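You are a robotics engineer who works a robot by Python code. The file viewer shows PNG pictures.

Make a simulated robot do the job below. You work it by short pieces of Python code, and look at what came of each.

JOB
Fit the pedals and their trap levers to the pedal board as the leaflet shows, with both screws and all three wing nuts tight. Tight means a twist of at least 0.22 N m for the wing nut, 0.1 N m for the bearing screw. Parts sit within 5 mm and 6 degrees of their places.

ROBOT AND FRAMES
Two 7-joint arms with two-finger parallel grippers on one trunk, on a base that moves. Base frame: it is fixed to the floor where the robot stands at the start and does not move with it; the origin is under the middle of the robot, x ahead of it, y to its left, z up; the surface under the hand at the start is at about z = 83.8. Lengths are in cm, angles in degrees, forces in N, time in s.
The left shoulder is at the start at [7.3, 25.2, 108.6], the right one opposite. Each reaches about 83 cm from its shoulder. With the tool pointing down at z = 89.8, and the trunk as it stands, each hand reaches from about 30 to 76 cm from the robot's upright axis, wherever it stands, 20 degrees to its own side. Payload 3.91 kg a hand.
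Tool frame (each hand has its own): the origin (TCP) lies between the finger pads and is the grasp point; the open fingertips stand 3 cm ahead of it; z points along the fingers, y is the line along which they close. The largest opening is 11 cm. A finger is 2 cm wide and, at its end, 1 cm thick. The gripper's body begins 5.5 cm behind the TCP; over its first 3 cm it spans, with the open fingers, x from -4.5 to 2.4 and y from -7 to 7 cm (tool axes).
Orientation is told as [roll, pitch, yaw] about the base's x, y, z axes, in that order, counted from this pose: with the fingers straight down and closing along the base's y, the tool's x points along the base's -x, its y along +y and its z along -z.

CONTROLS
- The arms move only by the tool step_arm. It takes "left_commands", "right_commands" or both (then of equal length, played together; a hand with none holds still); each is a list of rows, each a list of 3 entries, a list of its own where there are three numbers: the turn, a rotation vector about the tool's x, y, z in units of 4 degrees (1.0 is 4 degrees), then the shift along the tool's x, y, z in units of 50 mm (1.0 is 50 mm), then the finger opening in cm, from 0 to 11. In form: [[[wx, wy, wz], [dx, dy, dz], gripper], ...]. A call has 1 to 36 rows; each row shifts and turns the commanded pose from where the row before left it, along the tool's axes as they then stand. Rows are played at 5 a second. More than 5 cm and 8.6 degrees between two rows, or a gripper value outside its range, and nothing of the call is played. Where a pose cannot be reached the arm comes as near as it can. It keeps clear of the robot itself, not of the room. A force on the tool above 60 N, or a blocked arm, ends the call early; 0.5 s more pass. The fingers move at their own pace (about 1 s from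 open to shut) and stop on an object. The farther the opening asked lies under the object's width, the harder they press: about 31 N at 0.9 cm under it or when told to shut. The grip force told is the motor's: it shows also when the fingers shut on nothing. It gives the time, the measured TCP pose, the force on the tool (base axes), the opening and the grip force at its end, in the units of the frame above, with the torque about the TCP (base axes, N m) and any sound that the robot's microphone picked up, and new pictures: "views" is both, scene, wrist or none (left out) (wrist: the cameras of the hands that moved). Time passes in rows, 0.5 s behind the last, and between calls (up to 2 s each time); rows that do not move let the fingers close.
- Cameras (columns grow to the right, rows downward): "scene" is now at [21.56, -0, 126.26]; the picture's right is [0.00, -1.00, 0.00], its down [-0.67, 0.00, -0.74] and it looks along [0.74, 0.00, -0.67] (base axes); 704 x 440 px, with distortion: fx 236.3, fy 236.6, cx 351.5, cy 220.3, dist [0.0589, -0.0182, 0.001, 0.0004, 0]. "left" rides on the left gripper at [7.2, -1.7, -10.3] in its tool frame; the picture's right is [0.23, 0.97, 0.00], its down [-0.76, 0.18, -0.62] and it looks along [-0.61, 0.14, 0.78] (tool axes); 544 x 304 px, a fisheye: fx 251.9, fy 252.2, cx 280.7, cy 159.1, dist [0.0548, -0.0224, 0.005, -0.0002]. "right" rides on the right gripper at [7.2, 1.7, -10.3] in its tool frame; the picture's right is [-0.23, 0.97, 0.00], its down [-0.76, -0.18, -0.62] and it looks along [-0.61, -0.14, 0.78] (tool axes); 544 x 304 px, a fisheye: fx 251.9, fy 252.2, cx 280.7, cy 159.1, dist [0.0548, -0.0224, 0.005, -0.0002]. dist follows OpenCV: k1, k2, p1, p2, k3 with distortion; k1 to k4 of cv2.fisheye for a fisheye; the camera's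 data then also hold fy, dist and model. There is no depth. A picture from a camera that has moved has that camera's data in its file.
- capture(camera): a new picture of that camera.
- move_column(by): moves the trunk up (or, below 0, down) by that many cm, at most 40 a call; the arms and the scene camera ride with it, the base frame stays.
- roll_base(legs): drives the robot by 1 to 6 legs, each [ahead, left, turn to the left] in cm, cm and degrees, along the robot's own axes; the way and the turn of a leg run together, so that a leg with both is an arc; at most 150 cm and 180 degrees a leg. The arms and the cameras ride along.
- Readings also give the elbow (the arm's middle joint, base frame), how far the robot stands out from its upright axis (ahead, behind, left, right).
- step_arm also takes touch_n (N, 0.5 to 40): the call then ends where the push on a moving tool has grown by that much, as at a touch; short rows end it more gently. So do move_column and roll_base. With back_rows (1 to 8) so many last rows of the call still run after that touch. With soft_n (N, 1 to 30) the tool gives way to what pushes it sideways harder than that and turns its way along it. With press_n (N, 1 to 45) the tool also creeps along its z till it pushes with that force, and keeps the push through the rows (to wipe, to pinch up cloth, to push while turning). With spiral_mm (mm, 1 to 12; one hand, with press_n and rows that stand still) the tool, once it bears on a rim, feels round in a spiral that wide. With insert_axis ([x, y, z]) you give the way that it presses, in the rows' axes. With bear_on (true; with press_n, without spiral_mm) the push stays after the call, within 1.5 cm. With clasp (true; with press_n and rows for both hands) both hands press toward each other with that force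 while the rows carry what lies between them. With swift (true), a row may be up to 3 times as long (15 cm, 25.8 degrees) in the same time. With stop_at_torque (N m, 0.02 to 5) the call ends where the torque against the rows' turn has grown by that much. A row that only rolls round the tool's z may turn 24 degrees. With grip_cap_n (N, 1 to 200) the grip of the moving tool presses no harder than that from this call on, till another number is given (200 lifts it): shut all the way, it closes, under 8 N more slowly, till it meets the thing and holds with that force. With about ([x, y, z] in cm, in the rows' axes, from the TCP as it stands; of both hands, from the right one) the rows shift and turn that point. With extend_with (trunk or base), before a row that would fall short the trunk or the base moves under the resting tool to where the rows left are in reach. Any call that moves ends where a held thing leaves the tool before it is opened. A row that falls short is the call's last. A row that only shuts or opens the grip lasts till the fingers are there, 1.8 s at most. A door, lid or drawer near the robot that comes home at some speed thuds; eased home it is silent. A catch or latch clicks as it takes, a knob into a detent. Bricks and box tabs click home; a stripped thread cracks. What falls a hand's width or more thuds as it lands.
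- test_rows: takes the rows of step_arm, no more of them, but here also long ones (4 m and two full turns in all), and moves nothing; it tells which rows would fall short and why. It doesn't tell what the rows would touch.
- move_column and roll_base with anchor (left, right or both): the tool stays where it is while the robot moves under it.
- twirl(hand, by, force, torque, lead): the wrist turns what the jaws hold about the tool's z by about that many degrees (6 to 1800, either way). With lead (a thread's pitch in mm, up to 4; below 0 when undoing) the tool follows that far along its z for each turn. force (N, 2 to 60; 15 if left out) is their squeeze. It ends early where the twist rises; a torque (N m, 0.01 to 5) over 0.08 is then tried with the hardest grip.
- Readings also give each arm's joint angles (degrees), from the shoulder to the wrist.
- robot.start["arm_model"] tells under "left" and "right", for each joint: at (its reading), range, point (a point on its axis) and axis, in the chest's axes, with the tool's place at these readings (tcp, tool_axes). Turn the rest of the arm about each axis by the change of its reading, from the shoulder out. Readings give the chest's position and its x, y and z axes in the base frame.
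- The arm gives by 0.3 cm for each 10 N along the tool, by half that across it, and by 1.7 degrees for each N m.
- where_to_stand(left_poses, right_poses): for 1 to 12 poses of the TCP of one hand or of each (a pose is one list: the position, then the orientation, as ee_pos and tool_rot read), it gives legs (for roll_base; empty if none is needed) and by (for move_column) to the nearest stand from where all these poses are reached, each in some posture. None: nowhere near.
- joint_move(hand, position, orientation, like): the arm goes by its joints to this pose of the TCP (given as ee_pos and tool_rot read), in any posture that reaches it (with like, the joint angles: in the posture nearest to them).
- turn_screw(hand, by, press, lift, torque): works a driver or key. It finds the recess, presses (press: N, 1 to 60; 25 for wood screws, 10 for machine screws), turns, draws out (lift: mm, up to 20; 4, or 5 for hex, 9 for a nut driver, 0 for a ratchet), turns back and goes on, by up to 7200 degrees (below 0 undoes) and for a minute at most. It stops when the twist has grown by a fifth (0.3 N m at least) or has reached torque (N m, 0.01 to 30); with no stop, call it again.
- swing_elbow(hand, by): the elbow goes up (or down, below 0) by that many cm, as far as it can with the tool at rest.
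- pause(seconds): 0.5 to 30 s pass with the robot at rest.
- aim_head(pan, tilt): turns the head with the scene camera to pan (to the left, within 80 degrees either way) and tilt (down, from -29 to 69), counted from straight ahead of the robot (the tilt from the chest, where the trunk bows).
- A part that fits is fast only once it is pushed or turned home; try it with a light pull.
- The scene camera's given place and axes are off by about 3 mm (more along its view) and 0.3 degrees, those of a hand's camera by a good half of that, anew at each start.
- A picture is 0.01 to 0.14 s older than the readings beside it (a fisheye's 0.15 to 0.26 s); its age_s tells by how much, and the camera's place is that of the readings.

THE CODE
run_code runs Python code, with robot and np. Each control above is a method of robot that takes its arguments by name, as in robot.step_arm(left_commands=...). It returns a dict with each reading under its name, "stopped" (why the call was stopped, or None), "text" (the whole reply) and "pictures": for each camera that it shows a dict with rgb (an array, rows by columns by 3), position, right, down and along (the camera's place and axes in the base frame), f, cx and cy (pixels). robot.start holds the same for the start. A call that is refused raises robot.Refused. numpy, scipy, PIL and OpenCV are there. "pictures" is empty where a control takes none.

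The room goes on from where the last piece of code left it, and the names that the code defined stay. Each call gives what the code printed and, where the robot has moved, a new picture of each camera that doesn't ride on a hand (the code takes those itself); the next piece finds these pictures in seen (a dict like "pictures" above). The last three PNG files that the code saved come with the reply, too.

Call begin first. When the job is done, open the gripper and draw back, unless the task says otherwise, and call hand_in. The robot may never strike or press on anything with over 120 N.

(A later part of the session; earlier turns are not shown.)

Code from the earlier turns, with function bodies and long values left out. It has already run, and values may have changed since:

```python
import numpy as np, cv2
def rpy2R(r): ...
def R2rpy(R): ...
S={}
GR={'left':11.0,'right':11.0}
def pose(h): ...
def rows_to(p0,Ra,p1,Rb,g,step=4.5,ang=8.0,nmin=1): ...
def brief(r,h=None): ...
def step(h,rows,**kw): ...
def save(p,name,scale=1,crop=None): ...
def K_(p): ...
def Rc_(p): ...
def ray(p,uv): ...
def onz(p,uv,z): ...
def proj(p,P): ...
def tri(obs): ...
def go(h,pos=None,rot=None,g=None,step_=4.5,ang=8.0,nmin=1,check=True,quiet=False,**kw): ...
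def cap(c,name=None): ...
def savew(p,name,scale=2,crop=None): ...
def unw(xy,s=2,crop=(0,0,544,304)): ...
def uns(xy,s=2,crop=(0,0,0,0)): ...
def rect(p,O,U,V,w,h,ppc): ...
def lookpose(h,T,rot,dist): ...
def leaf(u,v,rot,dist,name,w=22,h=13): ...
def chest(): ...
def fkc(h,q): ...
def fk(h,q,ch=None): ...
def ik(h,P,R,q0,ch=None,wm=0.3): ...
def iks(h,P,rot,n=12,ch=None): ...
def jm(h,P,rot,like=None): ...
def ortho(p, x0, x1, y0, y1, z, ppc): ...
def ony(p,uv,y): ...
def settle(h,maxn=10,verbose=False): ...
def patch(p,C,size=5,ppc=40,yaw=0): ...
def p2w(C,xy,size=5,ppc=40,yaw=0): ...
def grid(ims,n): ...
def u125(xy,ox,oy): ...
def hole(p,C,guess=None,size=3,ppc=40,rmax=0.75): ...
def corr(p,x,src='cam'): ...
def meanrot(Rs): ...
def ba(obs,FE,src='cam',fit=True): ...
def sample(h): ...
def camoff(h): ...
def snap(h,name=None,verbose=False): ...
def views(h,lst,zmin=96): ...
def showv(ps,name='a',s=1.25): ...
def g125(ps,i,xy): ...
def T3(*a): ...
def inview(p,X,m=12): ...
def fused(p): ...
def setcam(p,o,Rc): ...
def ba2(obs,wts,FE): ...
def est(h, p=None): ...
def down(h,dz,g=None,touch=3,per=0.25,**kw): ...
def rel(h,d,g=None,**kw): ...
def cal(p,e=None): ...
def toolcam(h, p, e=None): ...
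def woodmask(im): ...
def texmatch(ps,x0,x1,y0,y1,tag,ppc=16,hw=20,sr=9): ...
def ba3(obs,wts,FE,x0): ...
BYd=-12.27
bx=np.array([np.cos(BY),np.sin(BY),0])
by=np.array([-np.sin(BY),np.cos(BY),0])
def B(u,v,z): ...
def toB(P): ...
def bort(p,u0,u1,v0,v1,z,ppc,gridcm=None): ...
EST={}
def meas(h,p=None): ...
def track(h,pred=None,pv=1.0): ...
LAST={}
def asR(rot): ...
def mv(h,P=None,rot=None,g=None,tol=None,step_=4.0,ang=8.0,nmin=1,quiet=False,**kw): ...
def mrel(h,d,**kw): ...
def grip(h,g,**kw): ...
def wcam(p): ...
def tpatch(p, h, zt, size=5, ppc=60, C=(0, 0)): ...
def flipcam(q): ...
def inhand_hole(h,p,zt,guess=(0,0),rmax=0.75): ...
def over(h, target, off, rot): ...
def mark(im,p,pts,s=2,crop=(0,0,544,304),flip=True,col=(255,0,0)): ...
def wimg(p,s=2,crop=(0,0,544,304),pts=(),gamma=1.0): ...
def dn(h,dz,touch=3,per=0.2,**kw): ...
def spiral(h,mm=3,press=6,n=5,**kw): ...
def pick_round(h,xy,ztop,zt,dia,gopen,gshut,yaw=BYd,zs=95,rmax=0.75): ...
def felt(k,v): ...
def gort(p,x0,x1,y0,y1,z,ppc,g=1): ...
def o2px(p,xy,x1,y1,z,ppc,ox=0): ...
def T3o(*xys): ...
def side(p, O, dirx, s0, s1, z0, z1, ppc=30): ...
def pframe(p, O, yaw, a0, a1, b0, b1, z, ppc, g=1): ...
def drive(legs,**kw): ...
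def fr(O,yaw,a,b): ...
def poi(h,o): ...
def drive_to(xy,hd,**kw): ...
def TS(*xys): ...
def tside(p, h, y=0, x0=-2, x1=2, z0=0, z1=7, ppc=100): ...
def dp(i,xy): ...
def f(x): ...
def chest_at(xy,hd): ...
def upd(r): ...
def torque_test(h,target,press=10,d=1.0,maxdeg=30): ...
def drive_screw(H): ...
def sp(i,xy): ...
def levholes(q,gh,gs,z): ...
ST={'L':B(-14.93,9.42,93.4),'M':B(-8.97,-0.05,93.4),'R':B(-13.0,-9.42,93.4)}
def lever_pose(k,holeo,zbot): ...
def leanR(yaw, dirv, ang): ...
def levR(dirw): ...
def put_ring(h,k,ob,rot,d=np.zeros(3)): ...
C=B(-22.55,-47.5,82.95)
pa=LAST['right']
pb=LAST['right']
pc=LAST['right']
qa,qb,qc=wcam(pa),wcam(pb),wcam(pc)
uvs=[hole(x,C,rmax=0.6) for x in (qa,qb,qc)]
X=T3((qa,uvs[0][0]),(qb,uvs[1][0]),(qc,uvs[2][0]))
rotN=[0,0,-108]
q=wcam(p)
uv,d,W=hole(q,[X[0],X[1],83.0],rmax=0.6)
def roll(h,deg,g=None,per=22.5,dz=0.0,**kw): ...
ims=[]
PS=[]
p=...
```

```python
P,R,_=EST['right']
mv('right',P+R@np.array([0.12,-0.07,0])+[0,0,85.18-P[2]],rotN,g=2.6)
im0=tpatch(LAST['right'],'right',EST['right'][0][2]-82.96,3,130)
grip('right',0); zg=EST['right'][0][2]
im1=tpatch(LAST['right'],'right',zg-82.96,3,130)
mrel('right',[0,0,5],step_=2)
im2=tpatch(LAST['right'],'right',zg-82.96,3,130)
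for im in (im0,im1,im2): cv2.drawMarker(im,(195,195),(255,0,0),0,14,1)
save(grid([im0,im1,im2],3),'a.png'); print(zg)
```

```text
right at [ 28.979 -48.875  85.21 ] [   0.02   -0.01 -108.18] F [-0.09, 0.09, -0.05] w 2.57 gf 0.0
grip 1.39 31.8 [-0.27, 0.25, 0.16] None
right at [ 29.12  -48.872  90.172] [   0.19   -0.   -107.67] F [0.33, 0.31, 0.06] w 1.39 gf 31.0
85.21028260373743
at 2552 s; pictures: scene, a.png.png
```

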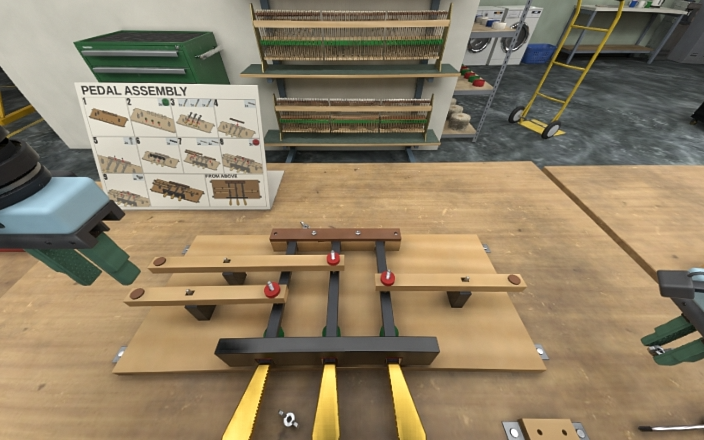

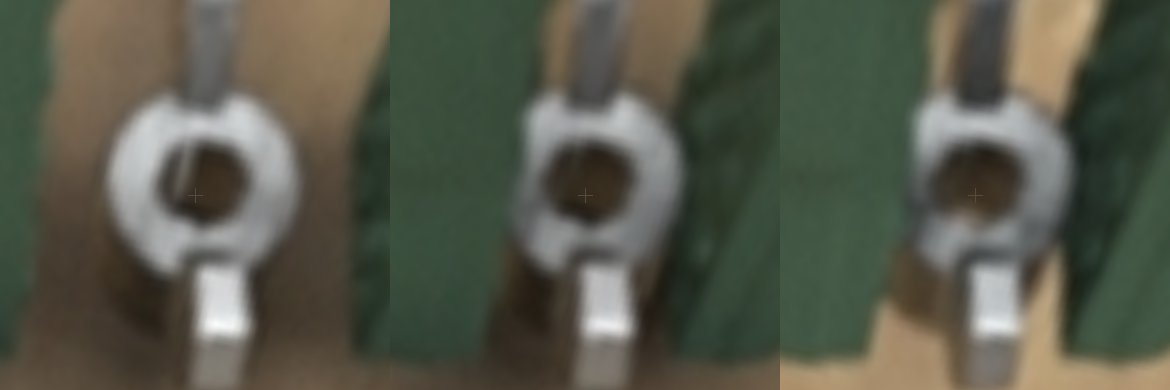

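```python
ob=np.array([-0.075,-0.02,zg-82.0])
mrel('right',[0,0,10],quiet=True)
mv('right',B(-14,-14,100),[0,0,-45],quiet=True)
rot=[0,0,15]
r=put_ring('right','R',ob,rot)
print(S['right_joint angles'])
```

```text
right at [ 46.359 -13.887  96.884] [-0.01  0.08 14.99] F [0.29, -0.07, -0.22] w 1.39 gf 30.9
off [ 0.01 -0.03  0.27]
right at [ 46.41  -13.853  95.605] [-0.03  0.13 14.95] F [0.12, 0.25, -0.4] M [0.0, -0.01, -0.01] w 1.39 free
off [ 0.06  0.01 -1.01]
[119.5, 24.8, -81.9, 112.3, -87.0, 97.5, -119.8]
at 2575 s; pictures: scene, a.png.png, b.png.png
```

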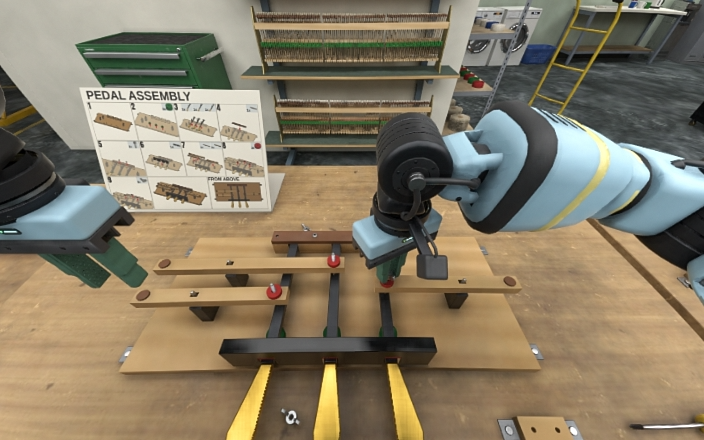

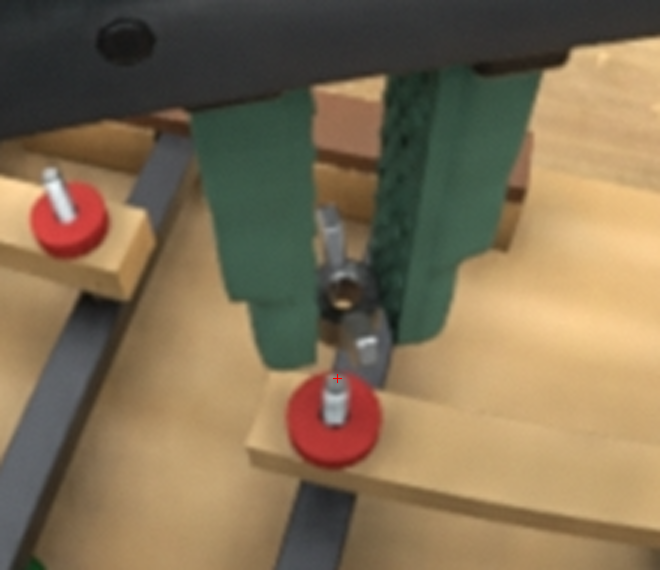

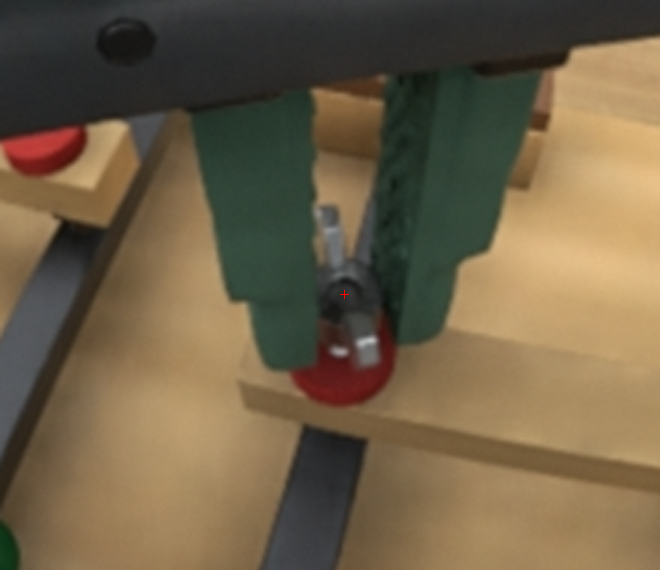

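```python
r=dn('right',1.2,touch=2.5,per=0.06)
print('nut bottom',poi('right',ob), r['text'][-400:])
save(wimg(LAST['right'],4,crop=(190,50,370,190),pts=[]),'a.png')
```

```text
right at [ 46.389 -13.861  95.101] [ 0.02  0.1  14.98] F [0.03, -0.25, -0.14] M [0.02, -0.01, 0.0] w 1.39 TOUCH
nut bottom [ 46.461 -13.861  91.891] .8]
robot x, y, heading: [6.19, 1.26, -12.6]
stands out: [47.8, 30.2, 61.4, 42.7]
chest position: [11.37, 0.36, 111.09]
chest axes: [[0.8483, -0.1888, -0.4947], [0.2173, 0.9761, 0.0], [0.4829, -0.1074, 0.8691]]
head pan, tilt: [0.0, 45.0]
stopped in row 8 (right hand): the force on the tool changed by as much as was asked; the commanded pose now lies on the row's line, as far along as the tool got
at 2579 s; pictures: scene, a.png.png
```

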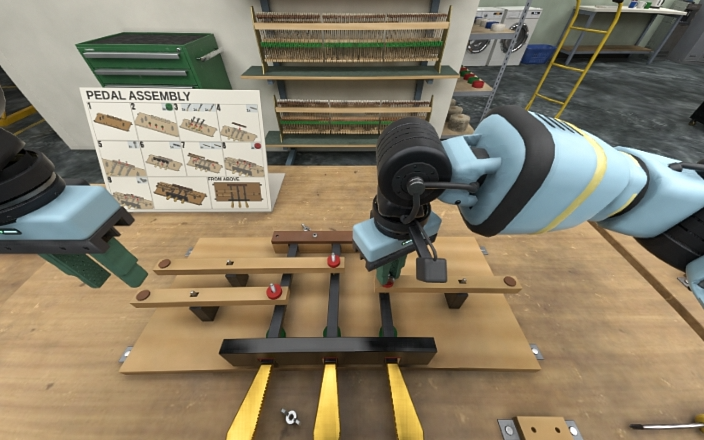

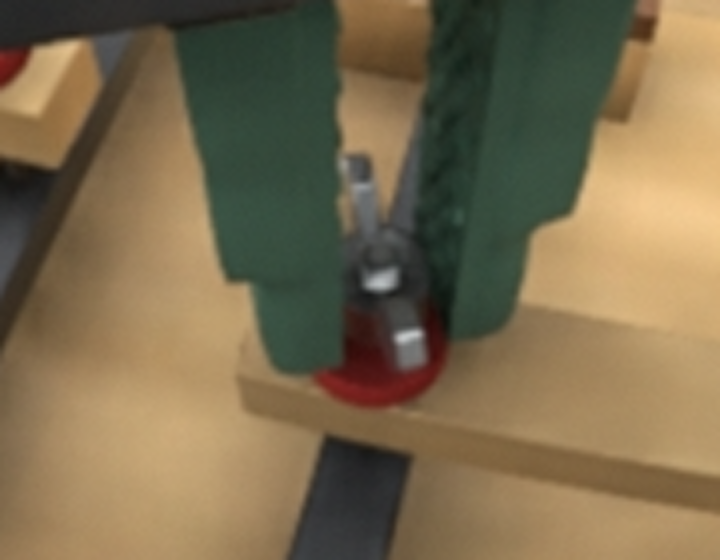

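```python
def rep(h,r,tag=''):
    print(tag,'stop:',r['stopped'],'pos',r[h+'_ee_pos'],'rot',r[h+'_tool_rot'],'F',r[h+'_force'],'M',r[h+'_moment'],'w',r[h+'_grip_width'],'j7',r[h+'_joint angles'][6],[ (k,r[k]) for k in r if 'sound' in k or 'heard' in k])
for i in range(3):
    r=roll('right',90,per=10,press_n=4,stop_at_torque=0.15); rep('right',r)
    if r['stopped']: break
print(r['text'])
track('right'); print('nut bottom',poi('right',ob))
save(wimg(LAST['right'],4,crop=(190,50,370,190),pts=[]),'a.png')
```

```text
stop: None pos [46.44, -13.86, 95.01] rot [0.0, -0.2, -74.9] F [0.0, -0.3, 5.4] M [0.08, 0.03, 0.03] w 1.39 j7 -29.8 []
 stop: None pos [46.32, -14.03, 95.07] rot [-0.1, 0.2, -165.0] F [2.9, 0.0, 3.2] M [0.03, -0.01, 0.06] w 1.39 j7 60.3 []
 stop: None pos [46.3, -14.05, 95.05] rot [0.1, 0.1, 105.0] F [0.0, -0.4, 3.1] M [-0.02, 0.01, 0.05] w 1.38 j7 150.2 []
time_s: 2585.4
left_ee_pos: [48.96, 21.54, 103.18]
left_tool_rot: [0.2, 0.0, -12.4]
left_force: [-0.2, 0.4, 0.4]
left_moment: [0.04, -0.02, -0.01]
left_grip_width: 3.55
left_grasp_force: 0.0
left_joint angles: [127.7, 66.2, -74.6, 129.3, 107.3, -105.5, 66.0]
left_elbow: [40.4, 49.42, 113.18]
right_ee_pos: [46.3, -14.05, 95.05]
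right_tool_rot: [0.1, 0.1, 105.0]
right_force: [0.0, -0.4, 3.1]
right_moment: [-0.02, 0.01, 0.05]
right_grip_width: 1.38
right_grasp_force: 31.1
right_joint angles: [118.1, 24.7, -81.4, 112.5, -88.3, 98.2, 150.2]
right_elbow: [35.44, -42.47, 109.72]
right joints allow a turn about the tool's z of: [20.0, -320.0]
trunk travel left (down, up): [-36.6, 14.8]
robot x, y, heading: [6.19, 1.26, -12.7]
stands out: [48.8, 30.2, 61.4, 42.7]
chest position: [11.35, 0.34, 111.09]
chest axes: [[0.8484, -0.1888, -0.4946], [0.2173, 0.9761, 0.0001], [0.4827, -0.1076, 0.8691]]
head pan, tilt: [0.0, 45.0]
nut bottom [ 46.278 -13.834  91.802]
at 2586 s; pictures: scene, a.png.png
```

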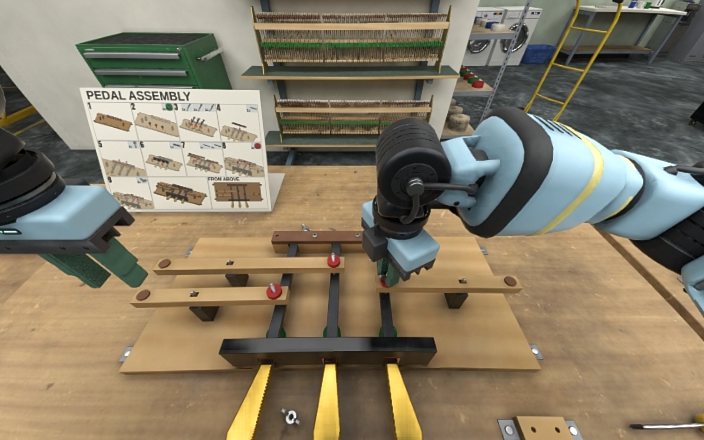

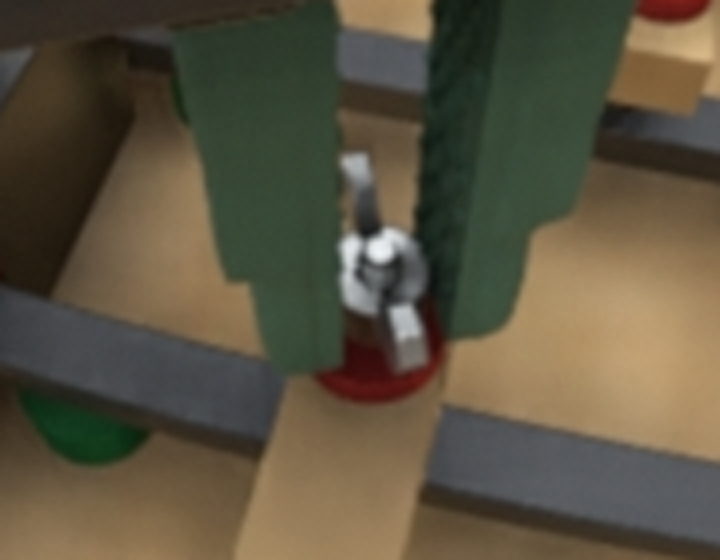

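```python
def stroke(h,k,back=180,fwd=180,tq=0.14,per=9,g=0,press=3,dzb=0.0):
    track(h); z=EST[h][0][2]
    GR[h]=4.6; step(h,[[[0,0,0],[0,0,0],4.6]]*2)
    r=roll(h,-back); assert not r['stopped'],r['stopped']
    track(h); yaw=R2rpy(EST[h][1])[2]
    mv(h,[ST[k][0],ST[k][1],z+dzb],[0,0,yaw],quiet=True)
    GR[h]=g; r=step(h,[[[0,0,0],[0,0,0],g]]*2); rep(h,r,' grip')
    y0=r[h+'_tool_rot'][2]
    r=roll(h,fwd,per=per,press_n=press,stop_at_torque=tq); rep(h,r,' turn')
    print('  turned',round((y0-r[h+'_tool_rot'][2])%360,1))
    return r
for i in range(3):
    r=stroke('right','R')
    if r['stopped']: break
track('right'); print('nut bottom',poi('right',ob))
save(wimg(LAST['right'],4,crop=(190,50,370,190),pts=[]),'a.png')
```

```text
grip stop: None pos [46.52, -13.96, 95.06] rot [-0.4, 0.3, -74.8] F [-3.5, -0.8, 0.3] M [-0.01, 0.05, 0.01] w 1.4 j7 -30.2 []
 turn stop: None pos [46.39, -13.79, 94.98] rot [0.2, -0.2, 105.4] F [-2.7, 3.0, 1.2] M [0.16, -0.03, 0.03] w 1.39 j7 149.7 []
  turned 179.8
 grip stop: None pos [46.34, -13.85, 95.01] rot [0.0, 0.2, -75.0] F [0.5, 0.2, -0.5] M [-0.04, -0.01, -0.02] w 1.38 j7 -29.8 []
 turn stop: None pos [46.45, -13.9, 95.02] rot [-0.2, -0.1, 105.3] F [0.5, 0.6, 2.8] M [-0.02, 0.01, 0.05] w 1.38 j7 150.1 []
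  turned 179.7
 grip stop: None pos [46.49, -13.85, 94.99] rot [0.1, 0.2, -74.7] F [-0.2, 0.1, 0.6] M [0.0, 0.03, 0.02] w 1.38 j7 -30.0 []
 turn stop: None pos [46.53, -13.94, 95.0] rot [0.1, 0.1, 104.8] F [1.6, -2.0, 3.0] M [-0.06, -0.14, 0.03] w 1.38 j7 150.5 []
  turned 180.5
nut bottom [ 46.418 -13.836  91.787]
at 2627 s; pictures: scene, a.png.png
```

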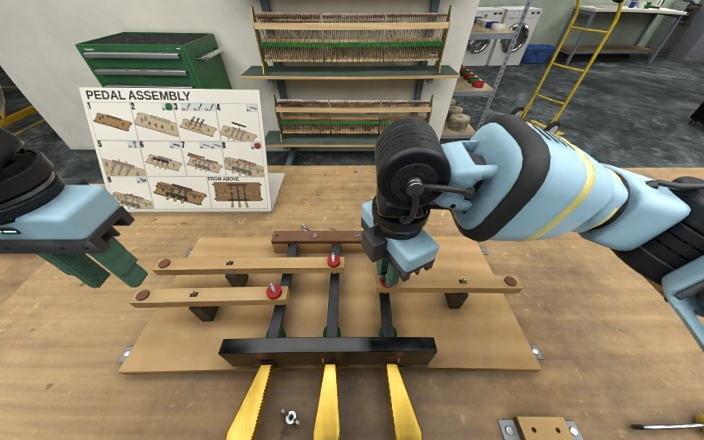

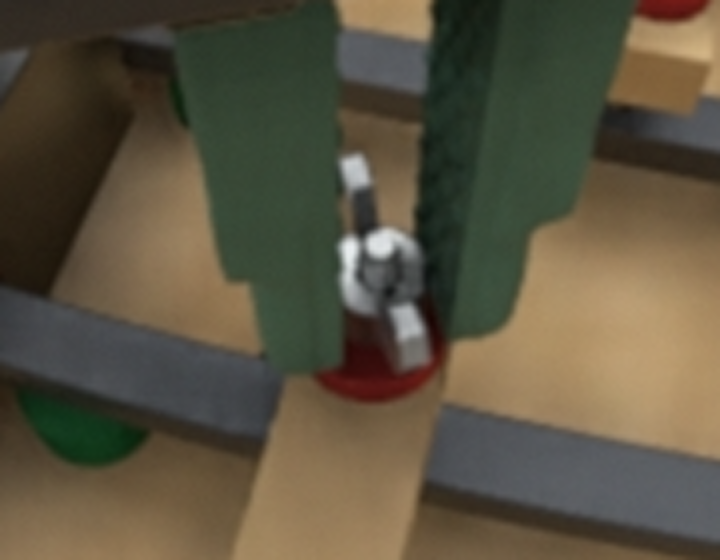

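```python
r=dn('right',-0.4,touch=4,per=0.04)
print('nut bottom',poi('right',ob))
mv('left',B(-14,8,99),[0,-35,-102],g=9,quiet=True)
p=LAST['left']; q=wcam(p)
save(wimg(p,2,pts=[ST['R']]),'a.png'); save(side(q,ST['R'],-bx,-3,3,88,96,100),'b.png')
```

```text
right at [ 46.463 -13.77   94.981] [ -0.01   0.02 105.27] F [-0.1, -1.52, 0.35] M [-0.03, 0.04, 0.04] w 1.38 TOUCH
nut bottom [ 46.463 -13.693  91.771]
at 2635 s; pictures: scene, a.png.png, b.png.png
```

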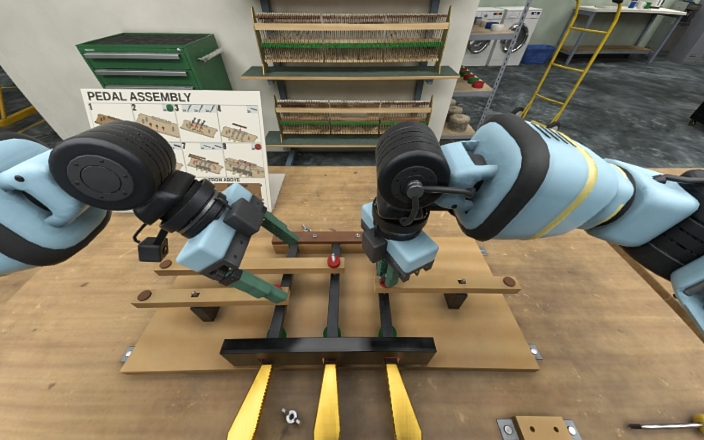

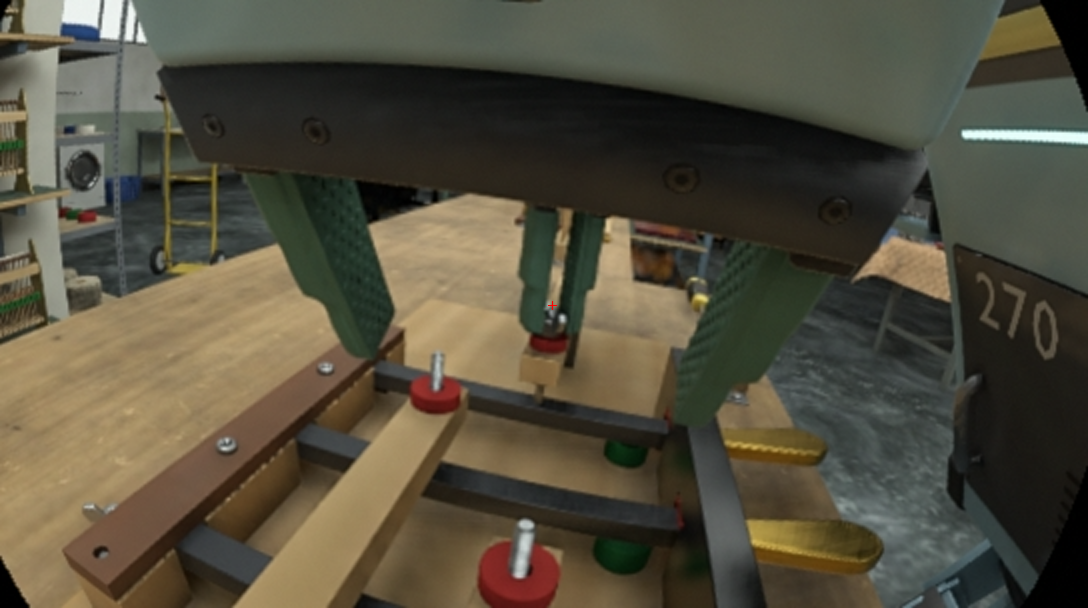

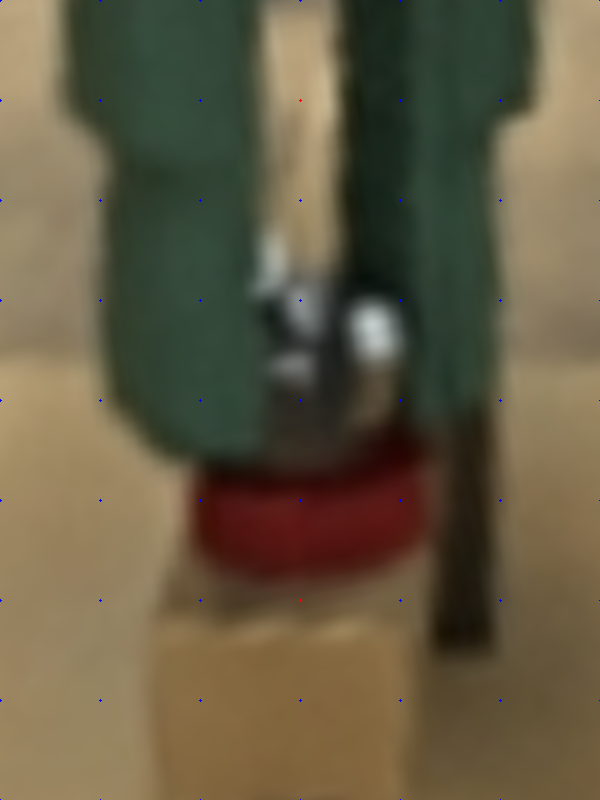

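```python
for i in range(4):
    r=stroke('right','R')
    if r['stopped']: break
track('right'); print('nut bottom',poi('right',ob))
save(wimg(LAST['right'],4,crop=(190,50,370,190),pts=[]),'a.png')
p=snap('left'); q=wcam(p); save(side(q,ST['R'],-bx,-3,3,88,96,100),'b.png')
```

```text
grip stop: None pos [46.35, -13.85, 94.92] rot [0.3, -0.1, -74.9] F [2.5, -0.3, 0.4] M [-0.03, -0.07, -0.02] w 1.39 j7 -29.9 []
 turn stop: None pos [46.41, -13.81, 94.82] rot [0.1, 0.1, 105.1] F [-0.1, 0.1, 3.8] M [0.02, 0.04, 0.03] w 1.39 j7 150.1 []
  turned 180.0
 grip stop: None pos [46.4, -13.79, 94.7] rot [0.2, 0.1, -74.9] F [-0.3, 1.4, 0.6] M [0.05, -0.04, 0.01] w 1.36 j7 -29.8 []
 turn stop: None pos [46.42, -13.84, 94.65] rot [0.0, -0.1, 105.2] F [0.3, 0.2, 2.7] M [0.0, 0.02, 0.04] w 1.36 j7 149.8 []
  turned 179.9
 grip stop: None pos [46.42, -13.92, 94.61] rot [0.1, -0.1, -74.8] F [-0.9, -0.6, 0.1] M [-0.02, 0.04, -0.04] w 1.36 j7 -29.9 []
 turn stop: stopped in row 9 (right hand): the torque grew by the amount asked; the commanded pose is now the measured one pos [46.42, -13.83, 94.53] rot [0.0, -0.1, -142.2] F [-0.2, -0.5, -0.3] M [-0.02, 0.0, -0.05] w 1.36 j7 37.5 []
  turned 67.4
nut bottom [ 46.323 -13.869  91.332]
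at 2674 s; pictures: scene, a.png.png, b.png.png
```

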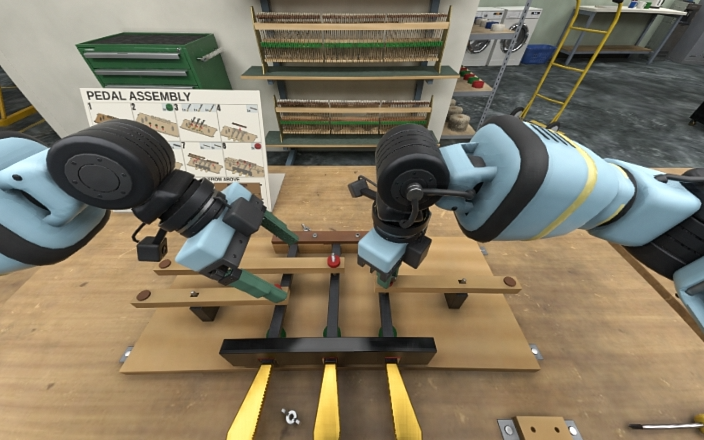

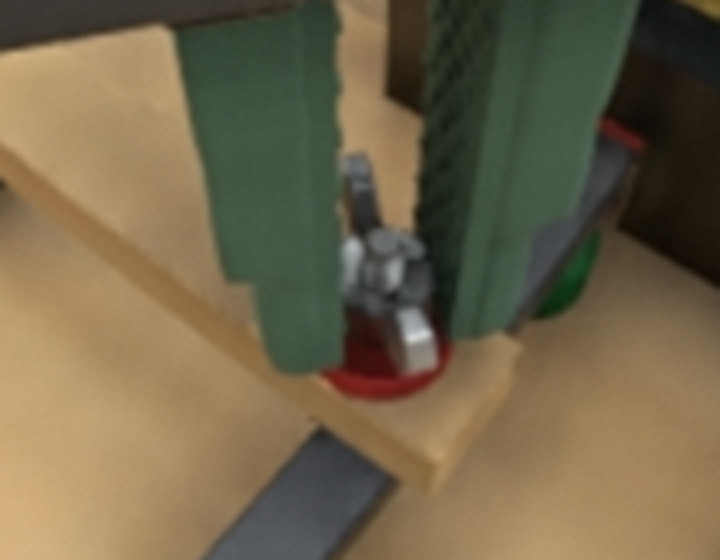

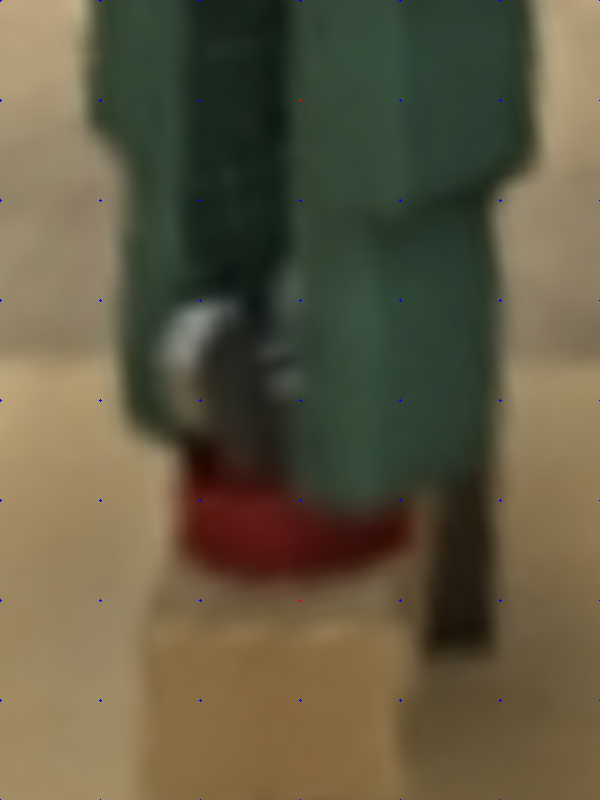

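```python
def mz(h,n=3):
    v=[]
    for i in range(n):
        r=upd(robot.pause(seconds=0.5)); v.append(r[h+'_moment'])
    return np.mean(v,0)
def tipgrip(h,k,back=90,z=94.95):
    GR[h]=4.8; step(h,[[[0,0,0],[0,0,0],4.8]]*2); track(h)
    mv(h,[ST[k][0],ST[k][1],z],quiet=True)
    r=roll(h,-back); assert not r['stopped']
    track(h); yaw=R2rpy(EST[h][1])[2]
    mv(h,[ST[k][0],ST[k][1],z],[0,0,yaw],tol=0.08)
    im=tpatch(LAST[h],h,EST[h][0][2]-93.2,6,110); cv2.drawMarker(im,(330,330),(255,0,0),0,14,1); return im
im=tipgrip('right','R',back=92)
print(mz('right'))
save(im,'a.png')
p=snap('left'); q=wcam(p); save(side(q,ST['R'],-bx,-3,3,88,96,100),'b.png')
```

```text
right at [ 46.404 -13.895  94.924] [  0.03  -0.32 -50.3 ] F [-0.19, -0.06, -0.14] w 4.76 gf 0.0
[-0.003 -0.013  0.013]
at 2692 s; pictures: scene, a.png.png, b.png.png
```

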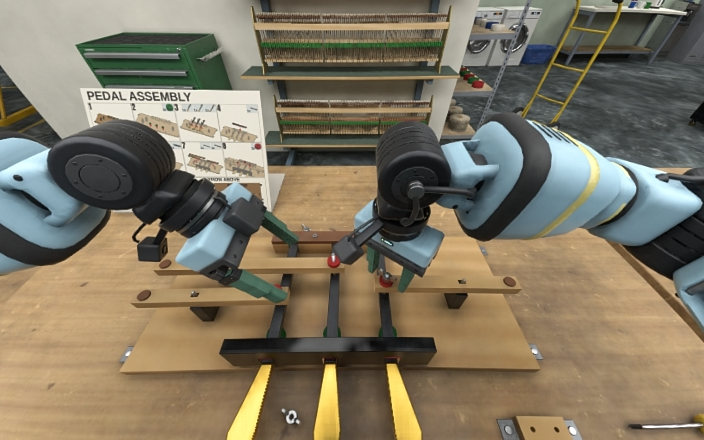

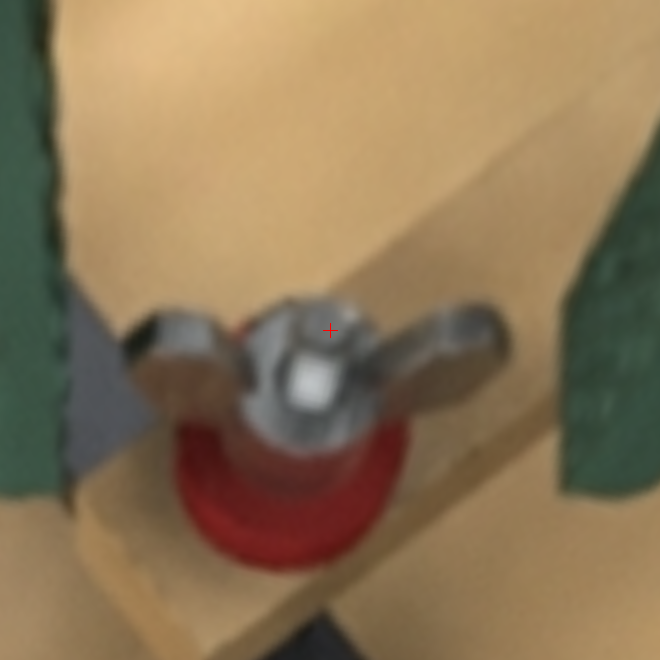

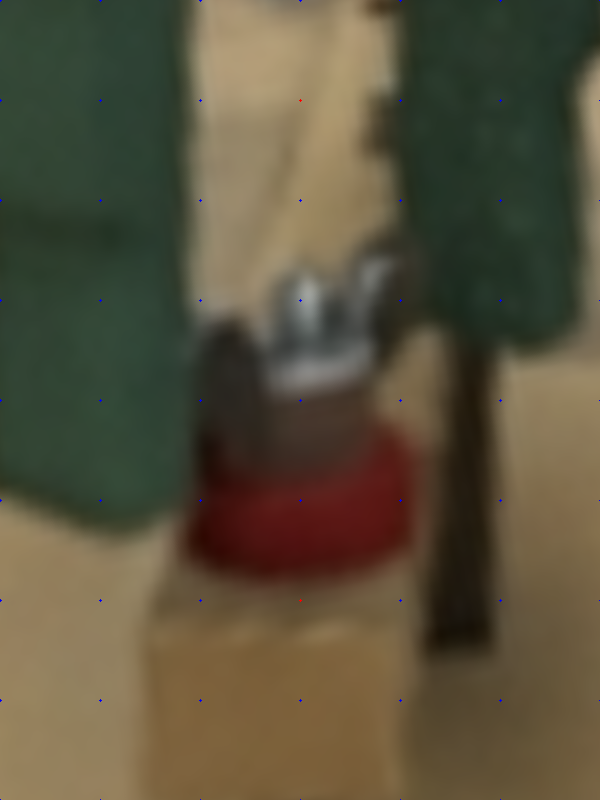

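```python
def tighten(h,target=0.31,dstep=3,nmax=30):
    y0=S[h+'_tool_rot'][2]; log=[]
    for i in range(nmax):
        r=roll(h,dstep,per=dstep/2+.01); m=r[h+'_moment'][2]
        if m>target-0.06: m=(mz(h,3)[2]*3+m)/4
        log.append((round((y0-r[h+'_tool_rot'][2]+90)%360-90,1),round(m,3),r[h+'_grip_width']))
        if any(w in r['text'].lower() for w in ('crack','sound','click')): print(r['text'])
        if m>=target or r['stopped']: break
    print(log); rep(h,r); return r
grip('right',0); print(mz('right'))
r=tighten('right',nmax=14)
p=snap('right'); im=tpatch(p,'right',1.75,6,110); save(im,'a.png')
```

```text
grip 3.45 31.6 [0.38, 0.27, 0.0] None
[-0.01   0.013  0.013]
[(2.9, -0.05, 3.45), (5.6, 0.02, 3.45), (8.6, 0.0, 3.45), (11.8, 0.06, 3.45), (14.7, 0.03, 3.45), (18.1, 0.03, 3.45), (20.8, 0.05, 3.45), (23.7, 0.02, 3.45), (26.7, 0.03, 3.45), (29.6, 0.05, 3.45), (32.9, 0.09, 3.45), (36.0, 0.06, 3.45), (38.8, 0.03, 3.45), (41.6, 0.04, 3.45)]
 stop: None pos [46.27, -13.78, 95.0] rot [0.0, 0.0, -91.9] F [-0.1, -0.5, 0.0] M [0.0, 0.01, 0.04] w 3.45 j7 -12.8 []
at 2709 s; pictures: scene, a.png.png
```

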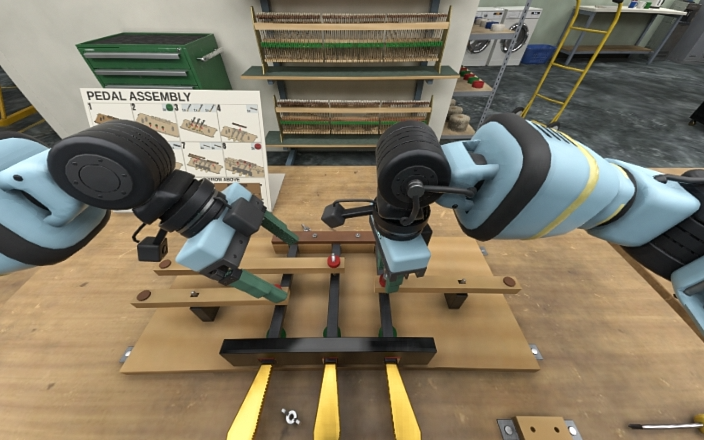

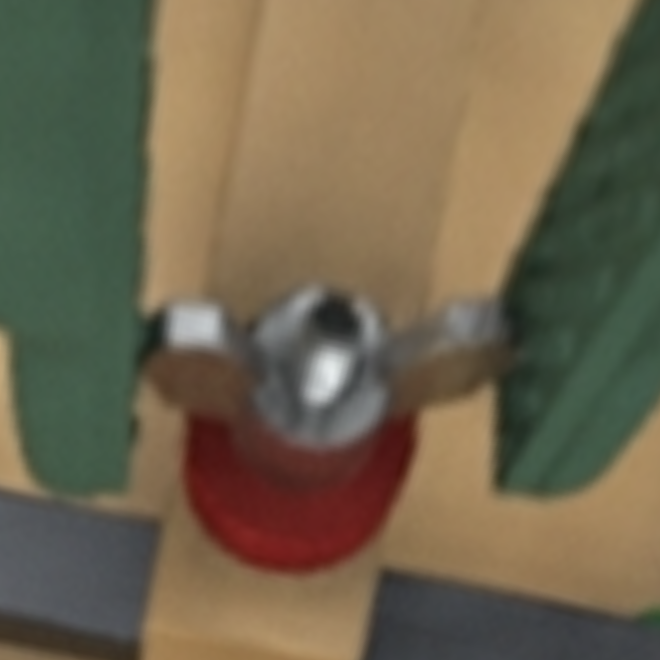

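```python
r=roll('right',160,per=6,press_n=2,stop_at_torque=0.13); rep('right',r)
if not r['stopped']:
    for i in range(3):
        r=stroke('right','R',per=6,press=2,tq=0.13,dzb=0.04)
        if r['stopped']: break
p=snap('right'); im=tpatch(p,'right',1.75,6,110); save(im,'a.png')
p=snap('left'); q=wcam(p); save(side(q,ST['R'],-bx,-3,3,88,96,100),'b.png')
```

```text
stop: stopped in row 24 (right hand): the torque grew by the amount asked; the commanded pose is now the measured one pos [46.32, -13.84, 94.94] rot [-0.2, 0.2, 132.5] F [0.6, -0.7, 1.0] M [-0.02, -0.02, -0.09] w 3.45 j7 122.9 []
at 2719 s; pictures: scene, a.png.png, b.png.png
```

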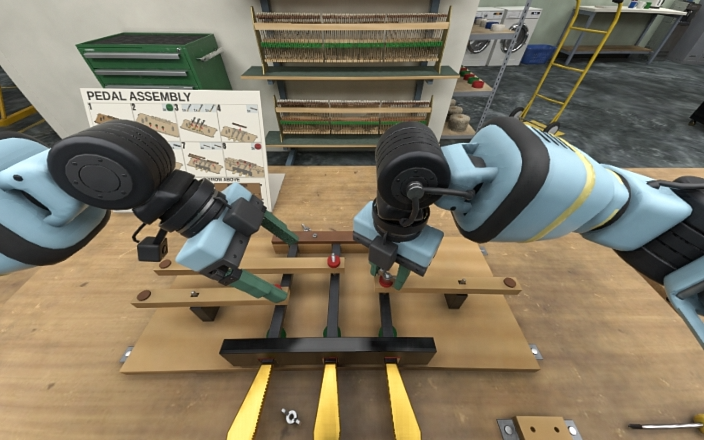

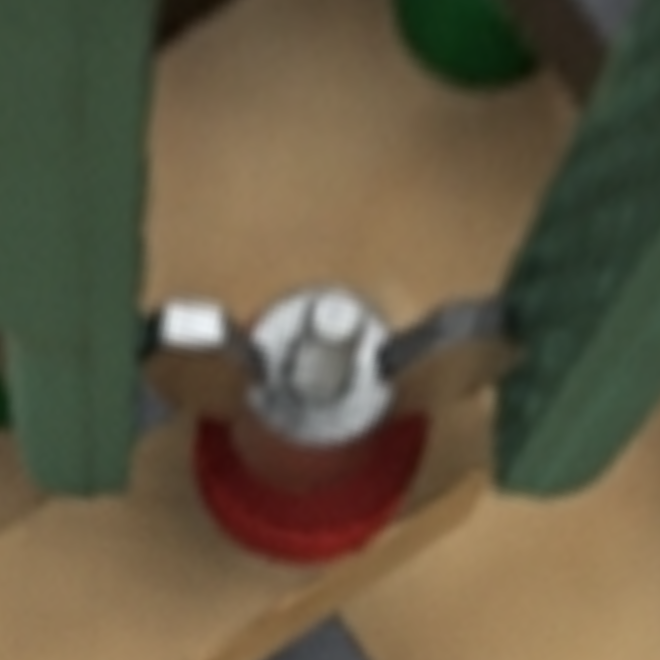

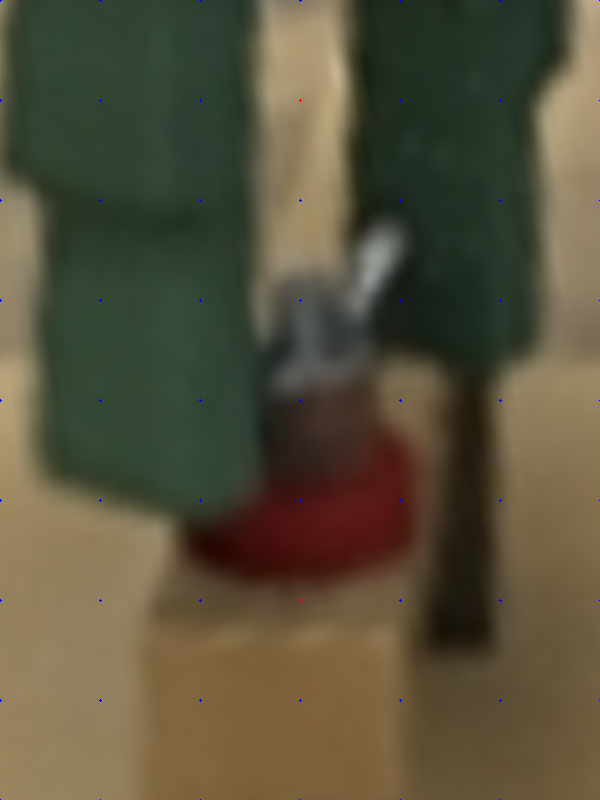

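```python
im=tipgrip('right','R',back=180)
grip('right',0); print(mz('right'))
r=tighten('right',nmax=20)
p=snap('right'); im2=tpatch(p,'right',1.75,6,110); save(grid([im,im2],2),'a.png')
```

```text
right at [ 46.359 -13.861  94.951] [  0.21  -0.15 -47.11] F [-0.29, -0.4, -0.31] w 4.88 gf 0.1
grip 3.46 30.6 [3.29, 1.31, -0.2] None
[-0.017 -0.043  0.05 ]
[(2.8, 0.16, 3.46), (6.0, 0.11, 3.46), (9.2, 0.07, 3.46), (12.0, 0.08, 3.46), (15.1, 0.09, 3.46), (17.9, 0.11, 3.46), (20.7, 0.15, 3.46), (23.7, 0.16, 3.46), (26.8, 0.13, 3.46), (29.7, 0.12, 3.46), (32.8, 0.19, 3.46), (35.8, 0.19, 3.46), (38.7, 0.17, 3.46), (42.0, 0.18, 3.46), (44.7, 0.18, 3.46), (47.7, 0.21, 3.46), (50.9, 0.2, 3.46), (53.7, 0.19, 3.46), (56.9, 0.14, 3.46), (59.6, np.float64(0.125), 3.46)]
 stop: None pos [46.5, -13.88, 95.01] rot [0.2, -0.4, -106.6] F [1.0, -1.3, 0.0] M [-0.02, -0.01, 0.27] w 3.46 j7 2.0 []
at 2758 s; pictures: scene, a.png.png
```

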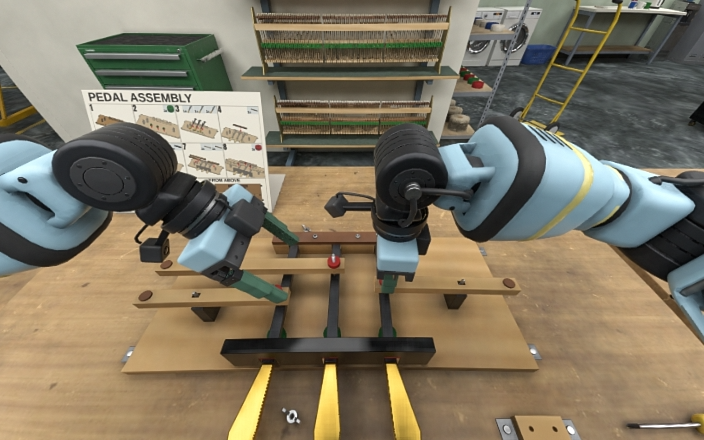

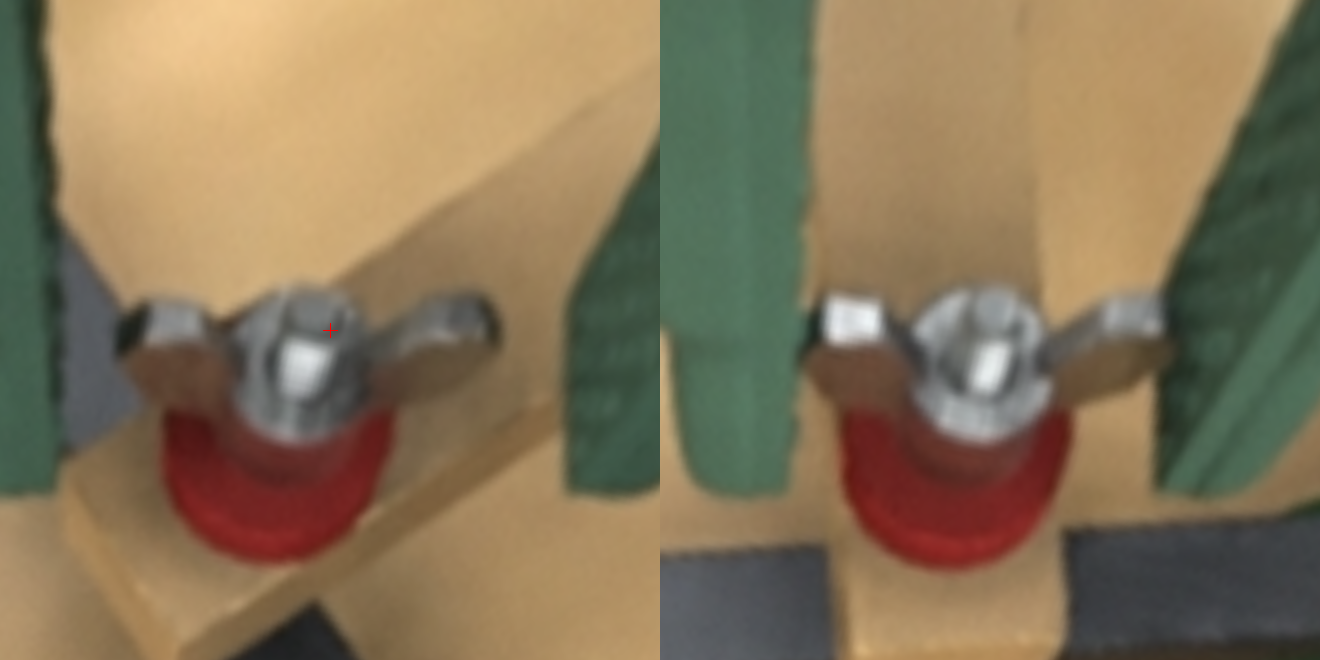

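```python
m0=mz('right'); print(m0)
y0=S['right_tool_rot'][2]
r=roll('right',60,per=2,stop_at_torque=float(round(0.33-m0[2],3))); rep('right',r); print('turned',(y0-r['right_tool_rot'][2])%360)
print([l for l in r['text'].split('\n') if not l.startswith(('left','right_','chest','robot','stands','trunk','head'))])
```

```text
[-0.01   0.017  0.007]
 stop: stopped in row 26 (right hand): the torque grew by the amount asked; the commanded pose is now the measured one pos [46.52, -13.9, 94.99] rot [0.0, 0.1, -154.7] F [1.2, 1.8, -0.5] M [0.02, 0.03, -0.1] w 3.46 j7 49.8 []
turned 47.599999999999994
['time_s: 2766.4', "right joints allow a turn about the tool's z of: [120.0, -220.0]", 'stopped in row 26 (right hand): the torque grew by the amount asked; the commanded pose is now the measured one']
at 2766 s; pictures: scene
```

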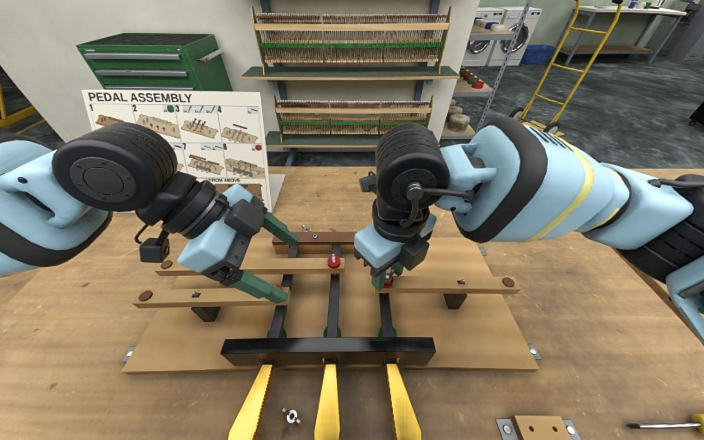

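```python
def probe(h,n=6,d=1.5,lim=0.36):
    y0=S[h+'_tool_rot'][2]; log=[]
    for i in range(n):
        r=roll(h,d,per=d); log.append((round((y0-r[h+'_tool_rot'][2]+90)%360-90,1),r[h+'_moment'][2]))
        ex=[l for l in r['text'].split('\n') if not l.startswith(('left','right','chest','robot','stands','trunk','head','time'))]
        if ex: print(ex)
        if r[h+'_moment'][2]>lim: break
    print(log); return log
probe('right')
p=snap('right'); im2=tpatch(p,'right',1.75,6,110); save(im2,'a.png')
```

```text
[(0.6, 0.21), (2.0, 0.33), (3.6, 0.3), (5.1, 0.28), (6.4, 0.31), (8.2, 0.28)]
at 2771 s; pictures: scene, a.png.png
```

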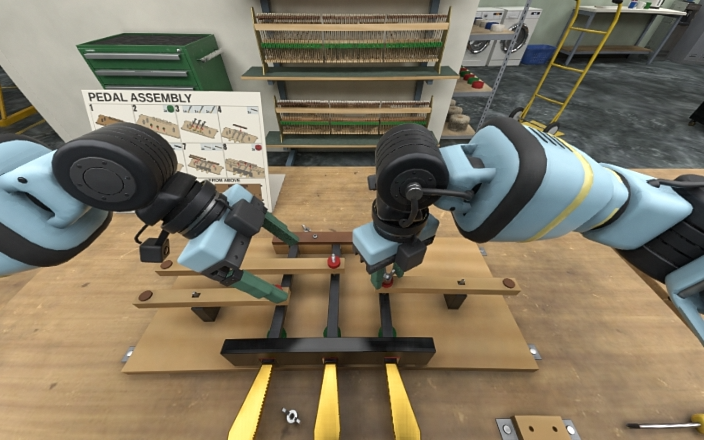

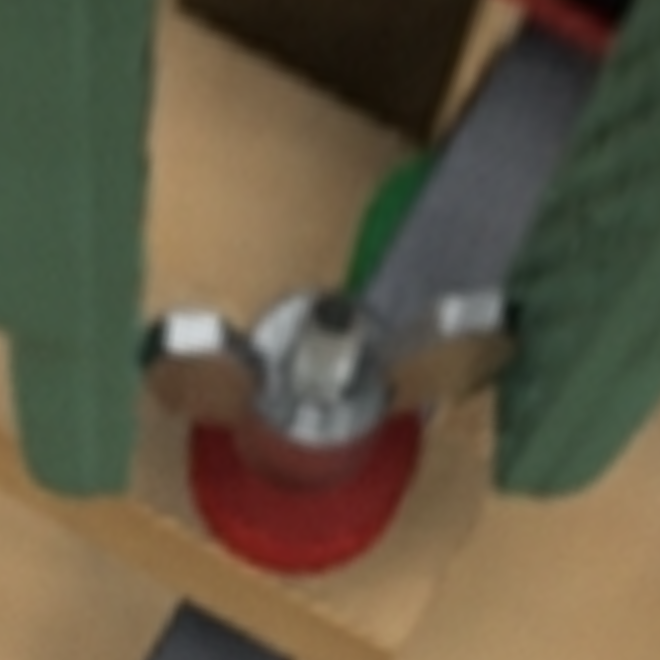

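```python
probe('right',n=6,d=2.5,lim=0.38)
GR['right']=4.8; step('right',[[[0,0,0],[0,0,0],4.8]]*2); track('right')
mrel('right',[0,0,6],step_=2)
save(wimg(LAST['right'],3,crop=(170,30,390,220)),'a.png')
p=snap('left'); q=wcam(p); save(side(q,ST['R'],-bx,-3,3,88,96,100),'b.png'); save(wimg(p,2),'c.png')
```

```text
[(1.8, 0.32), (4.4, 0.34), (7.3, 0.29), (10.1, 0.12), (12.1, 0.24), (14.9, 0.19)]
right at [ 46.32  -13.685 100.951] [   0.      0.15 -178.49] F [0.05, 0.38, -0.29] w 4.8 gf 0.1
at 2780 s; pictures: scene, a.png.png, b.png.png, c.png.png
```

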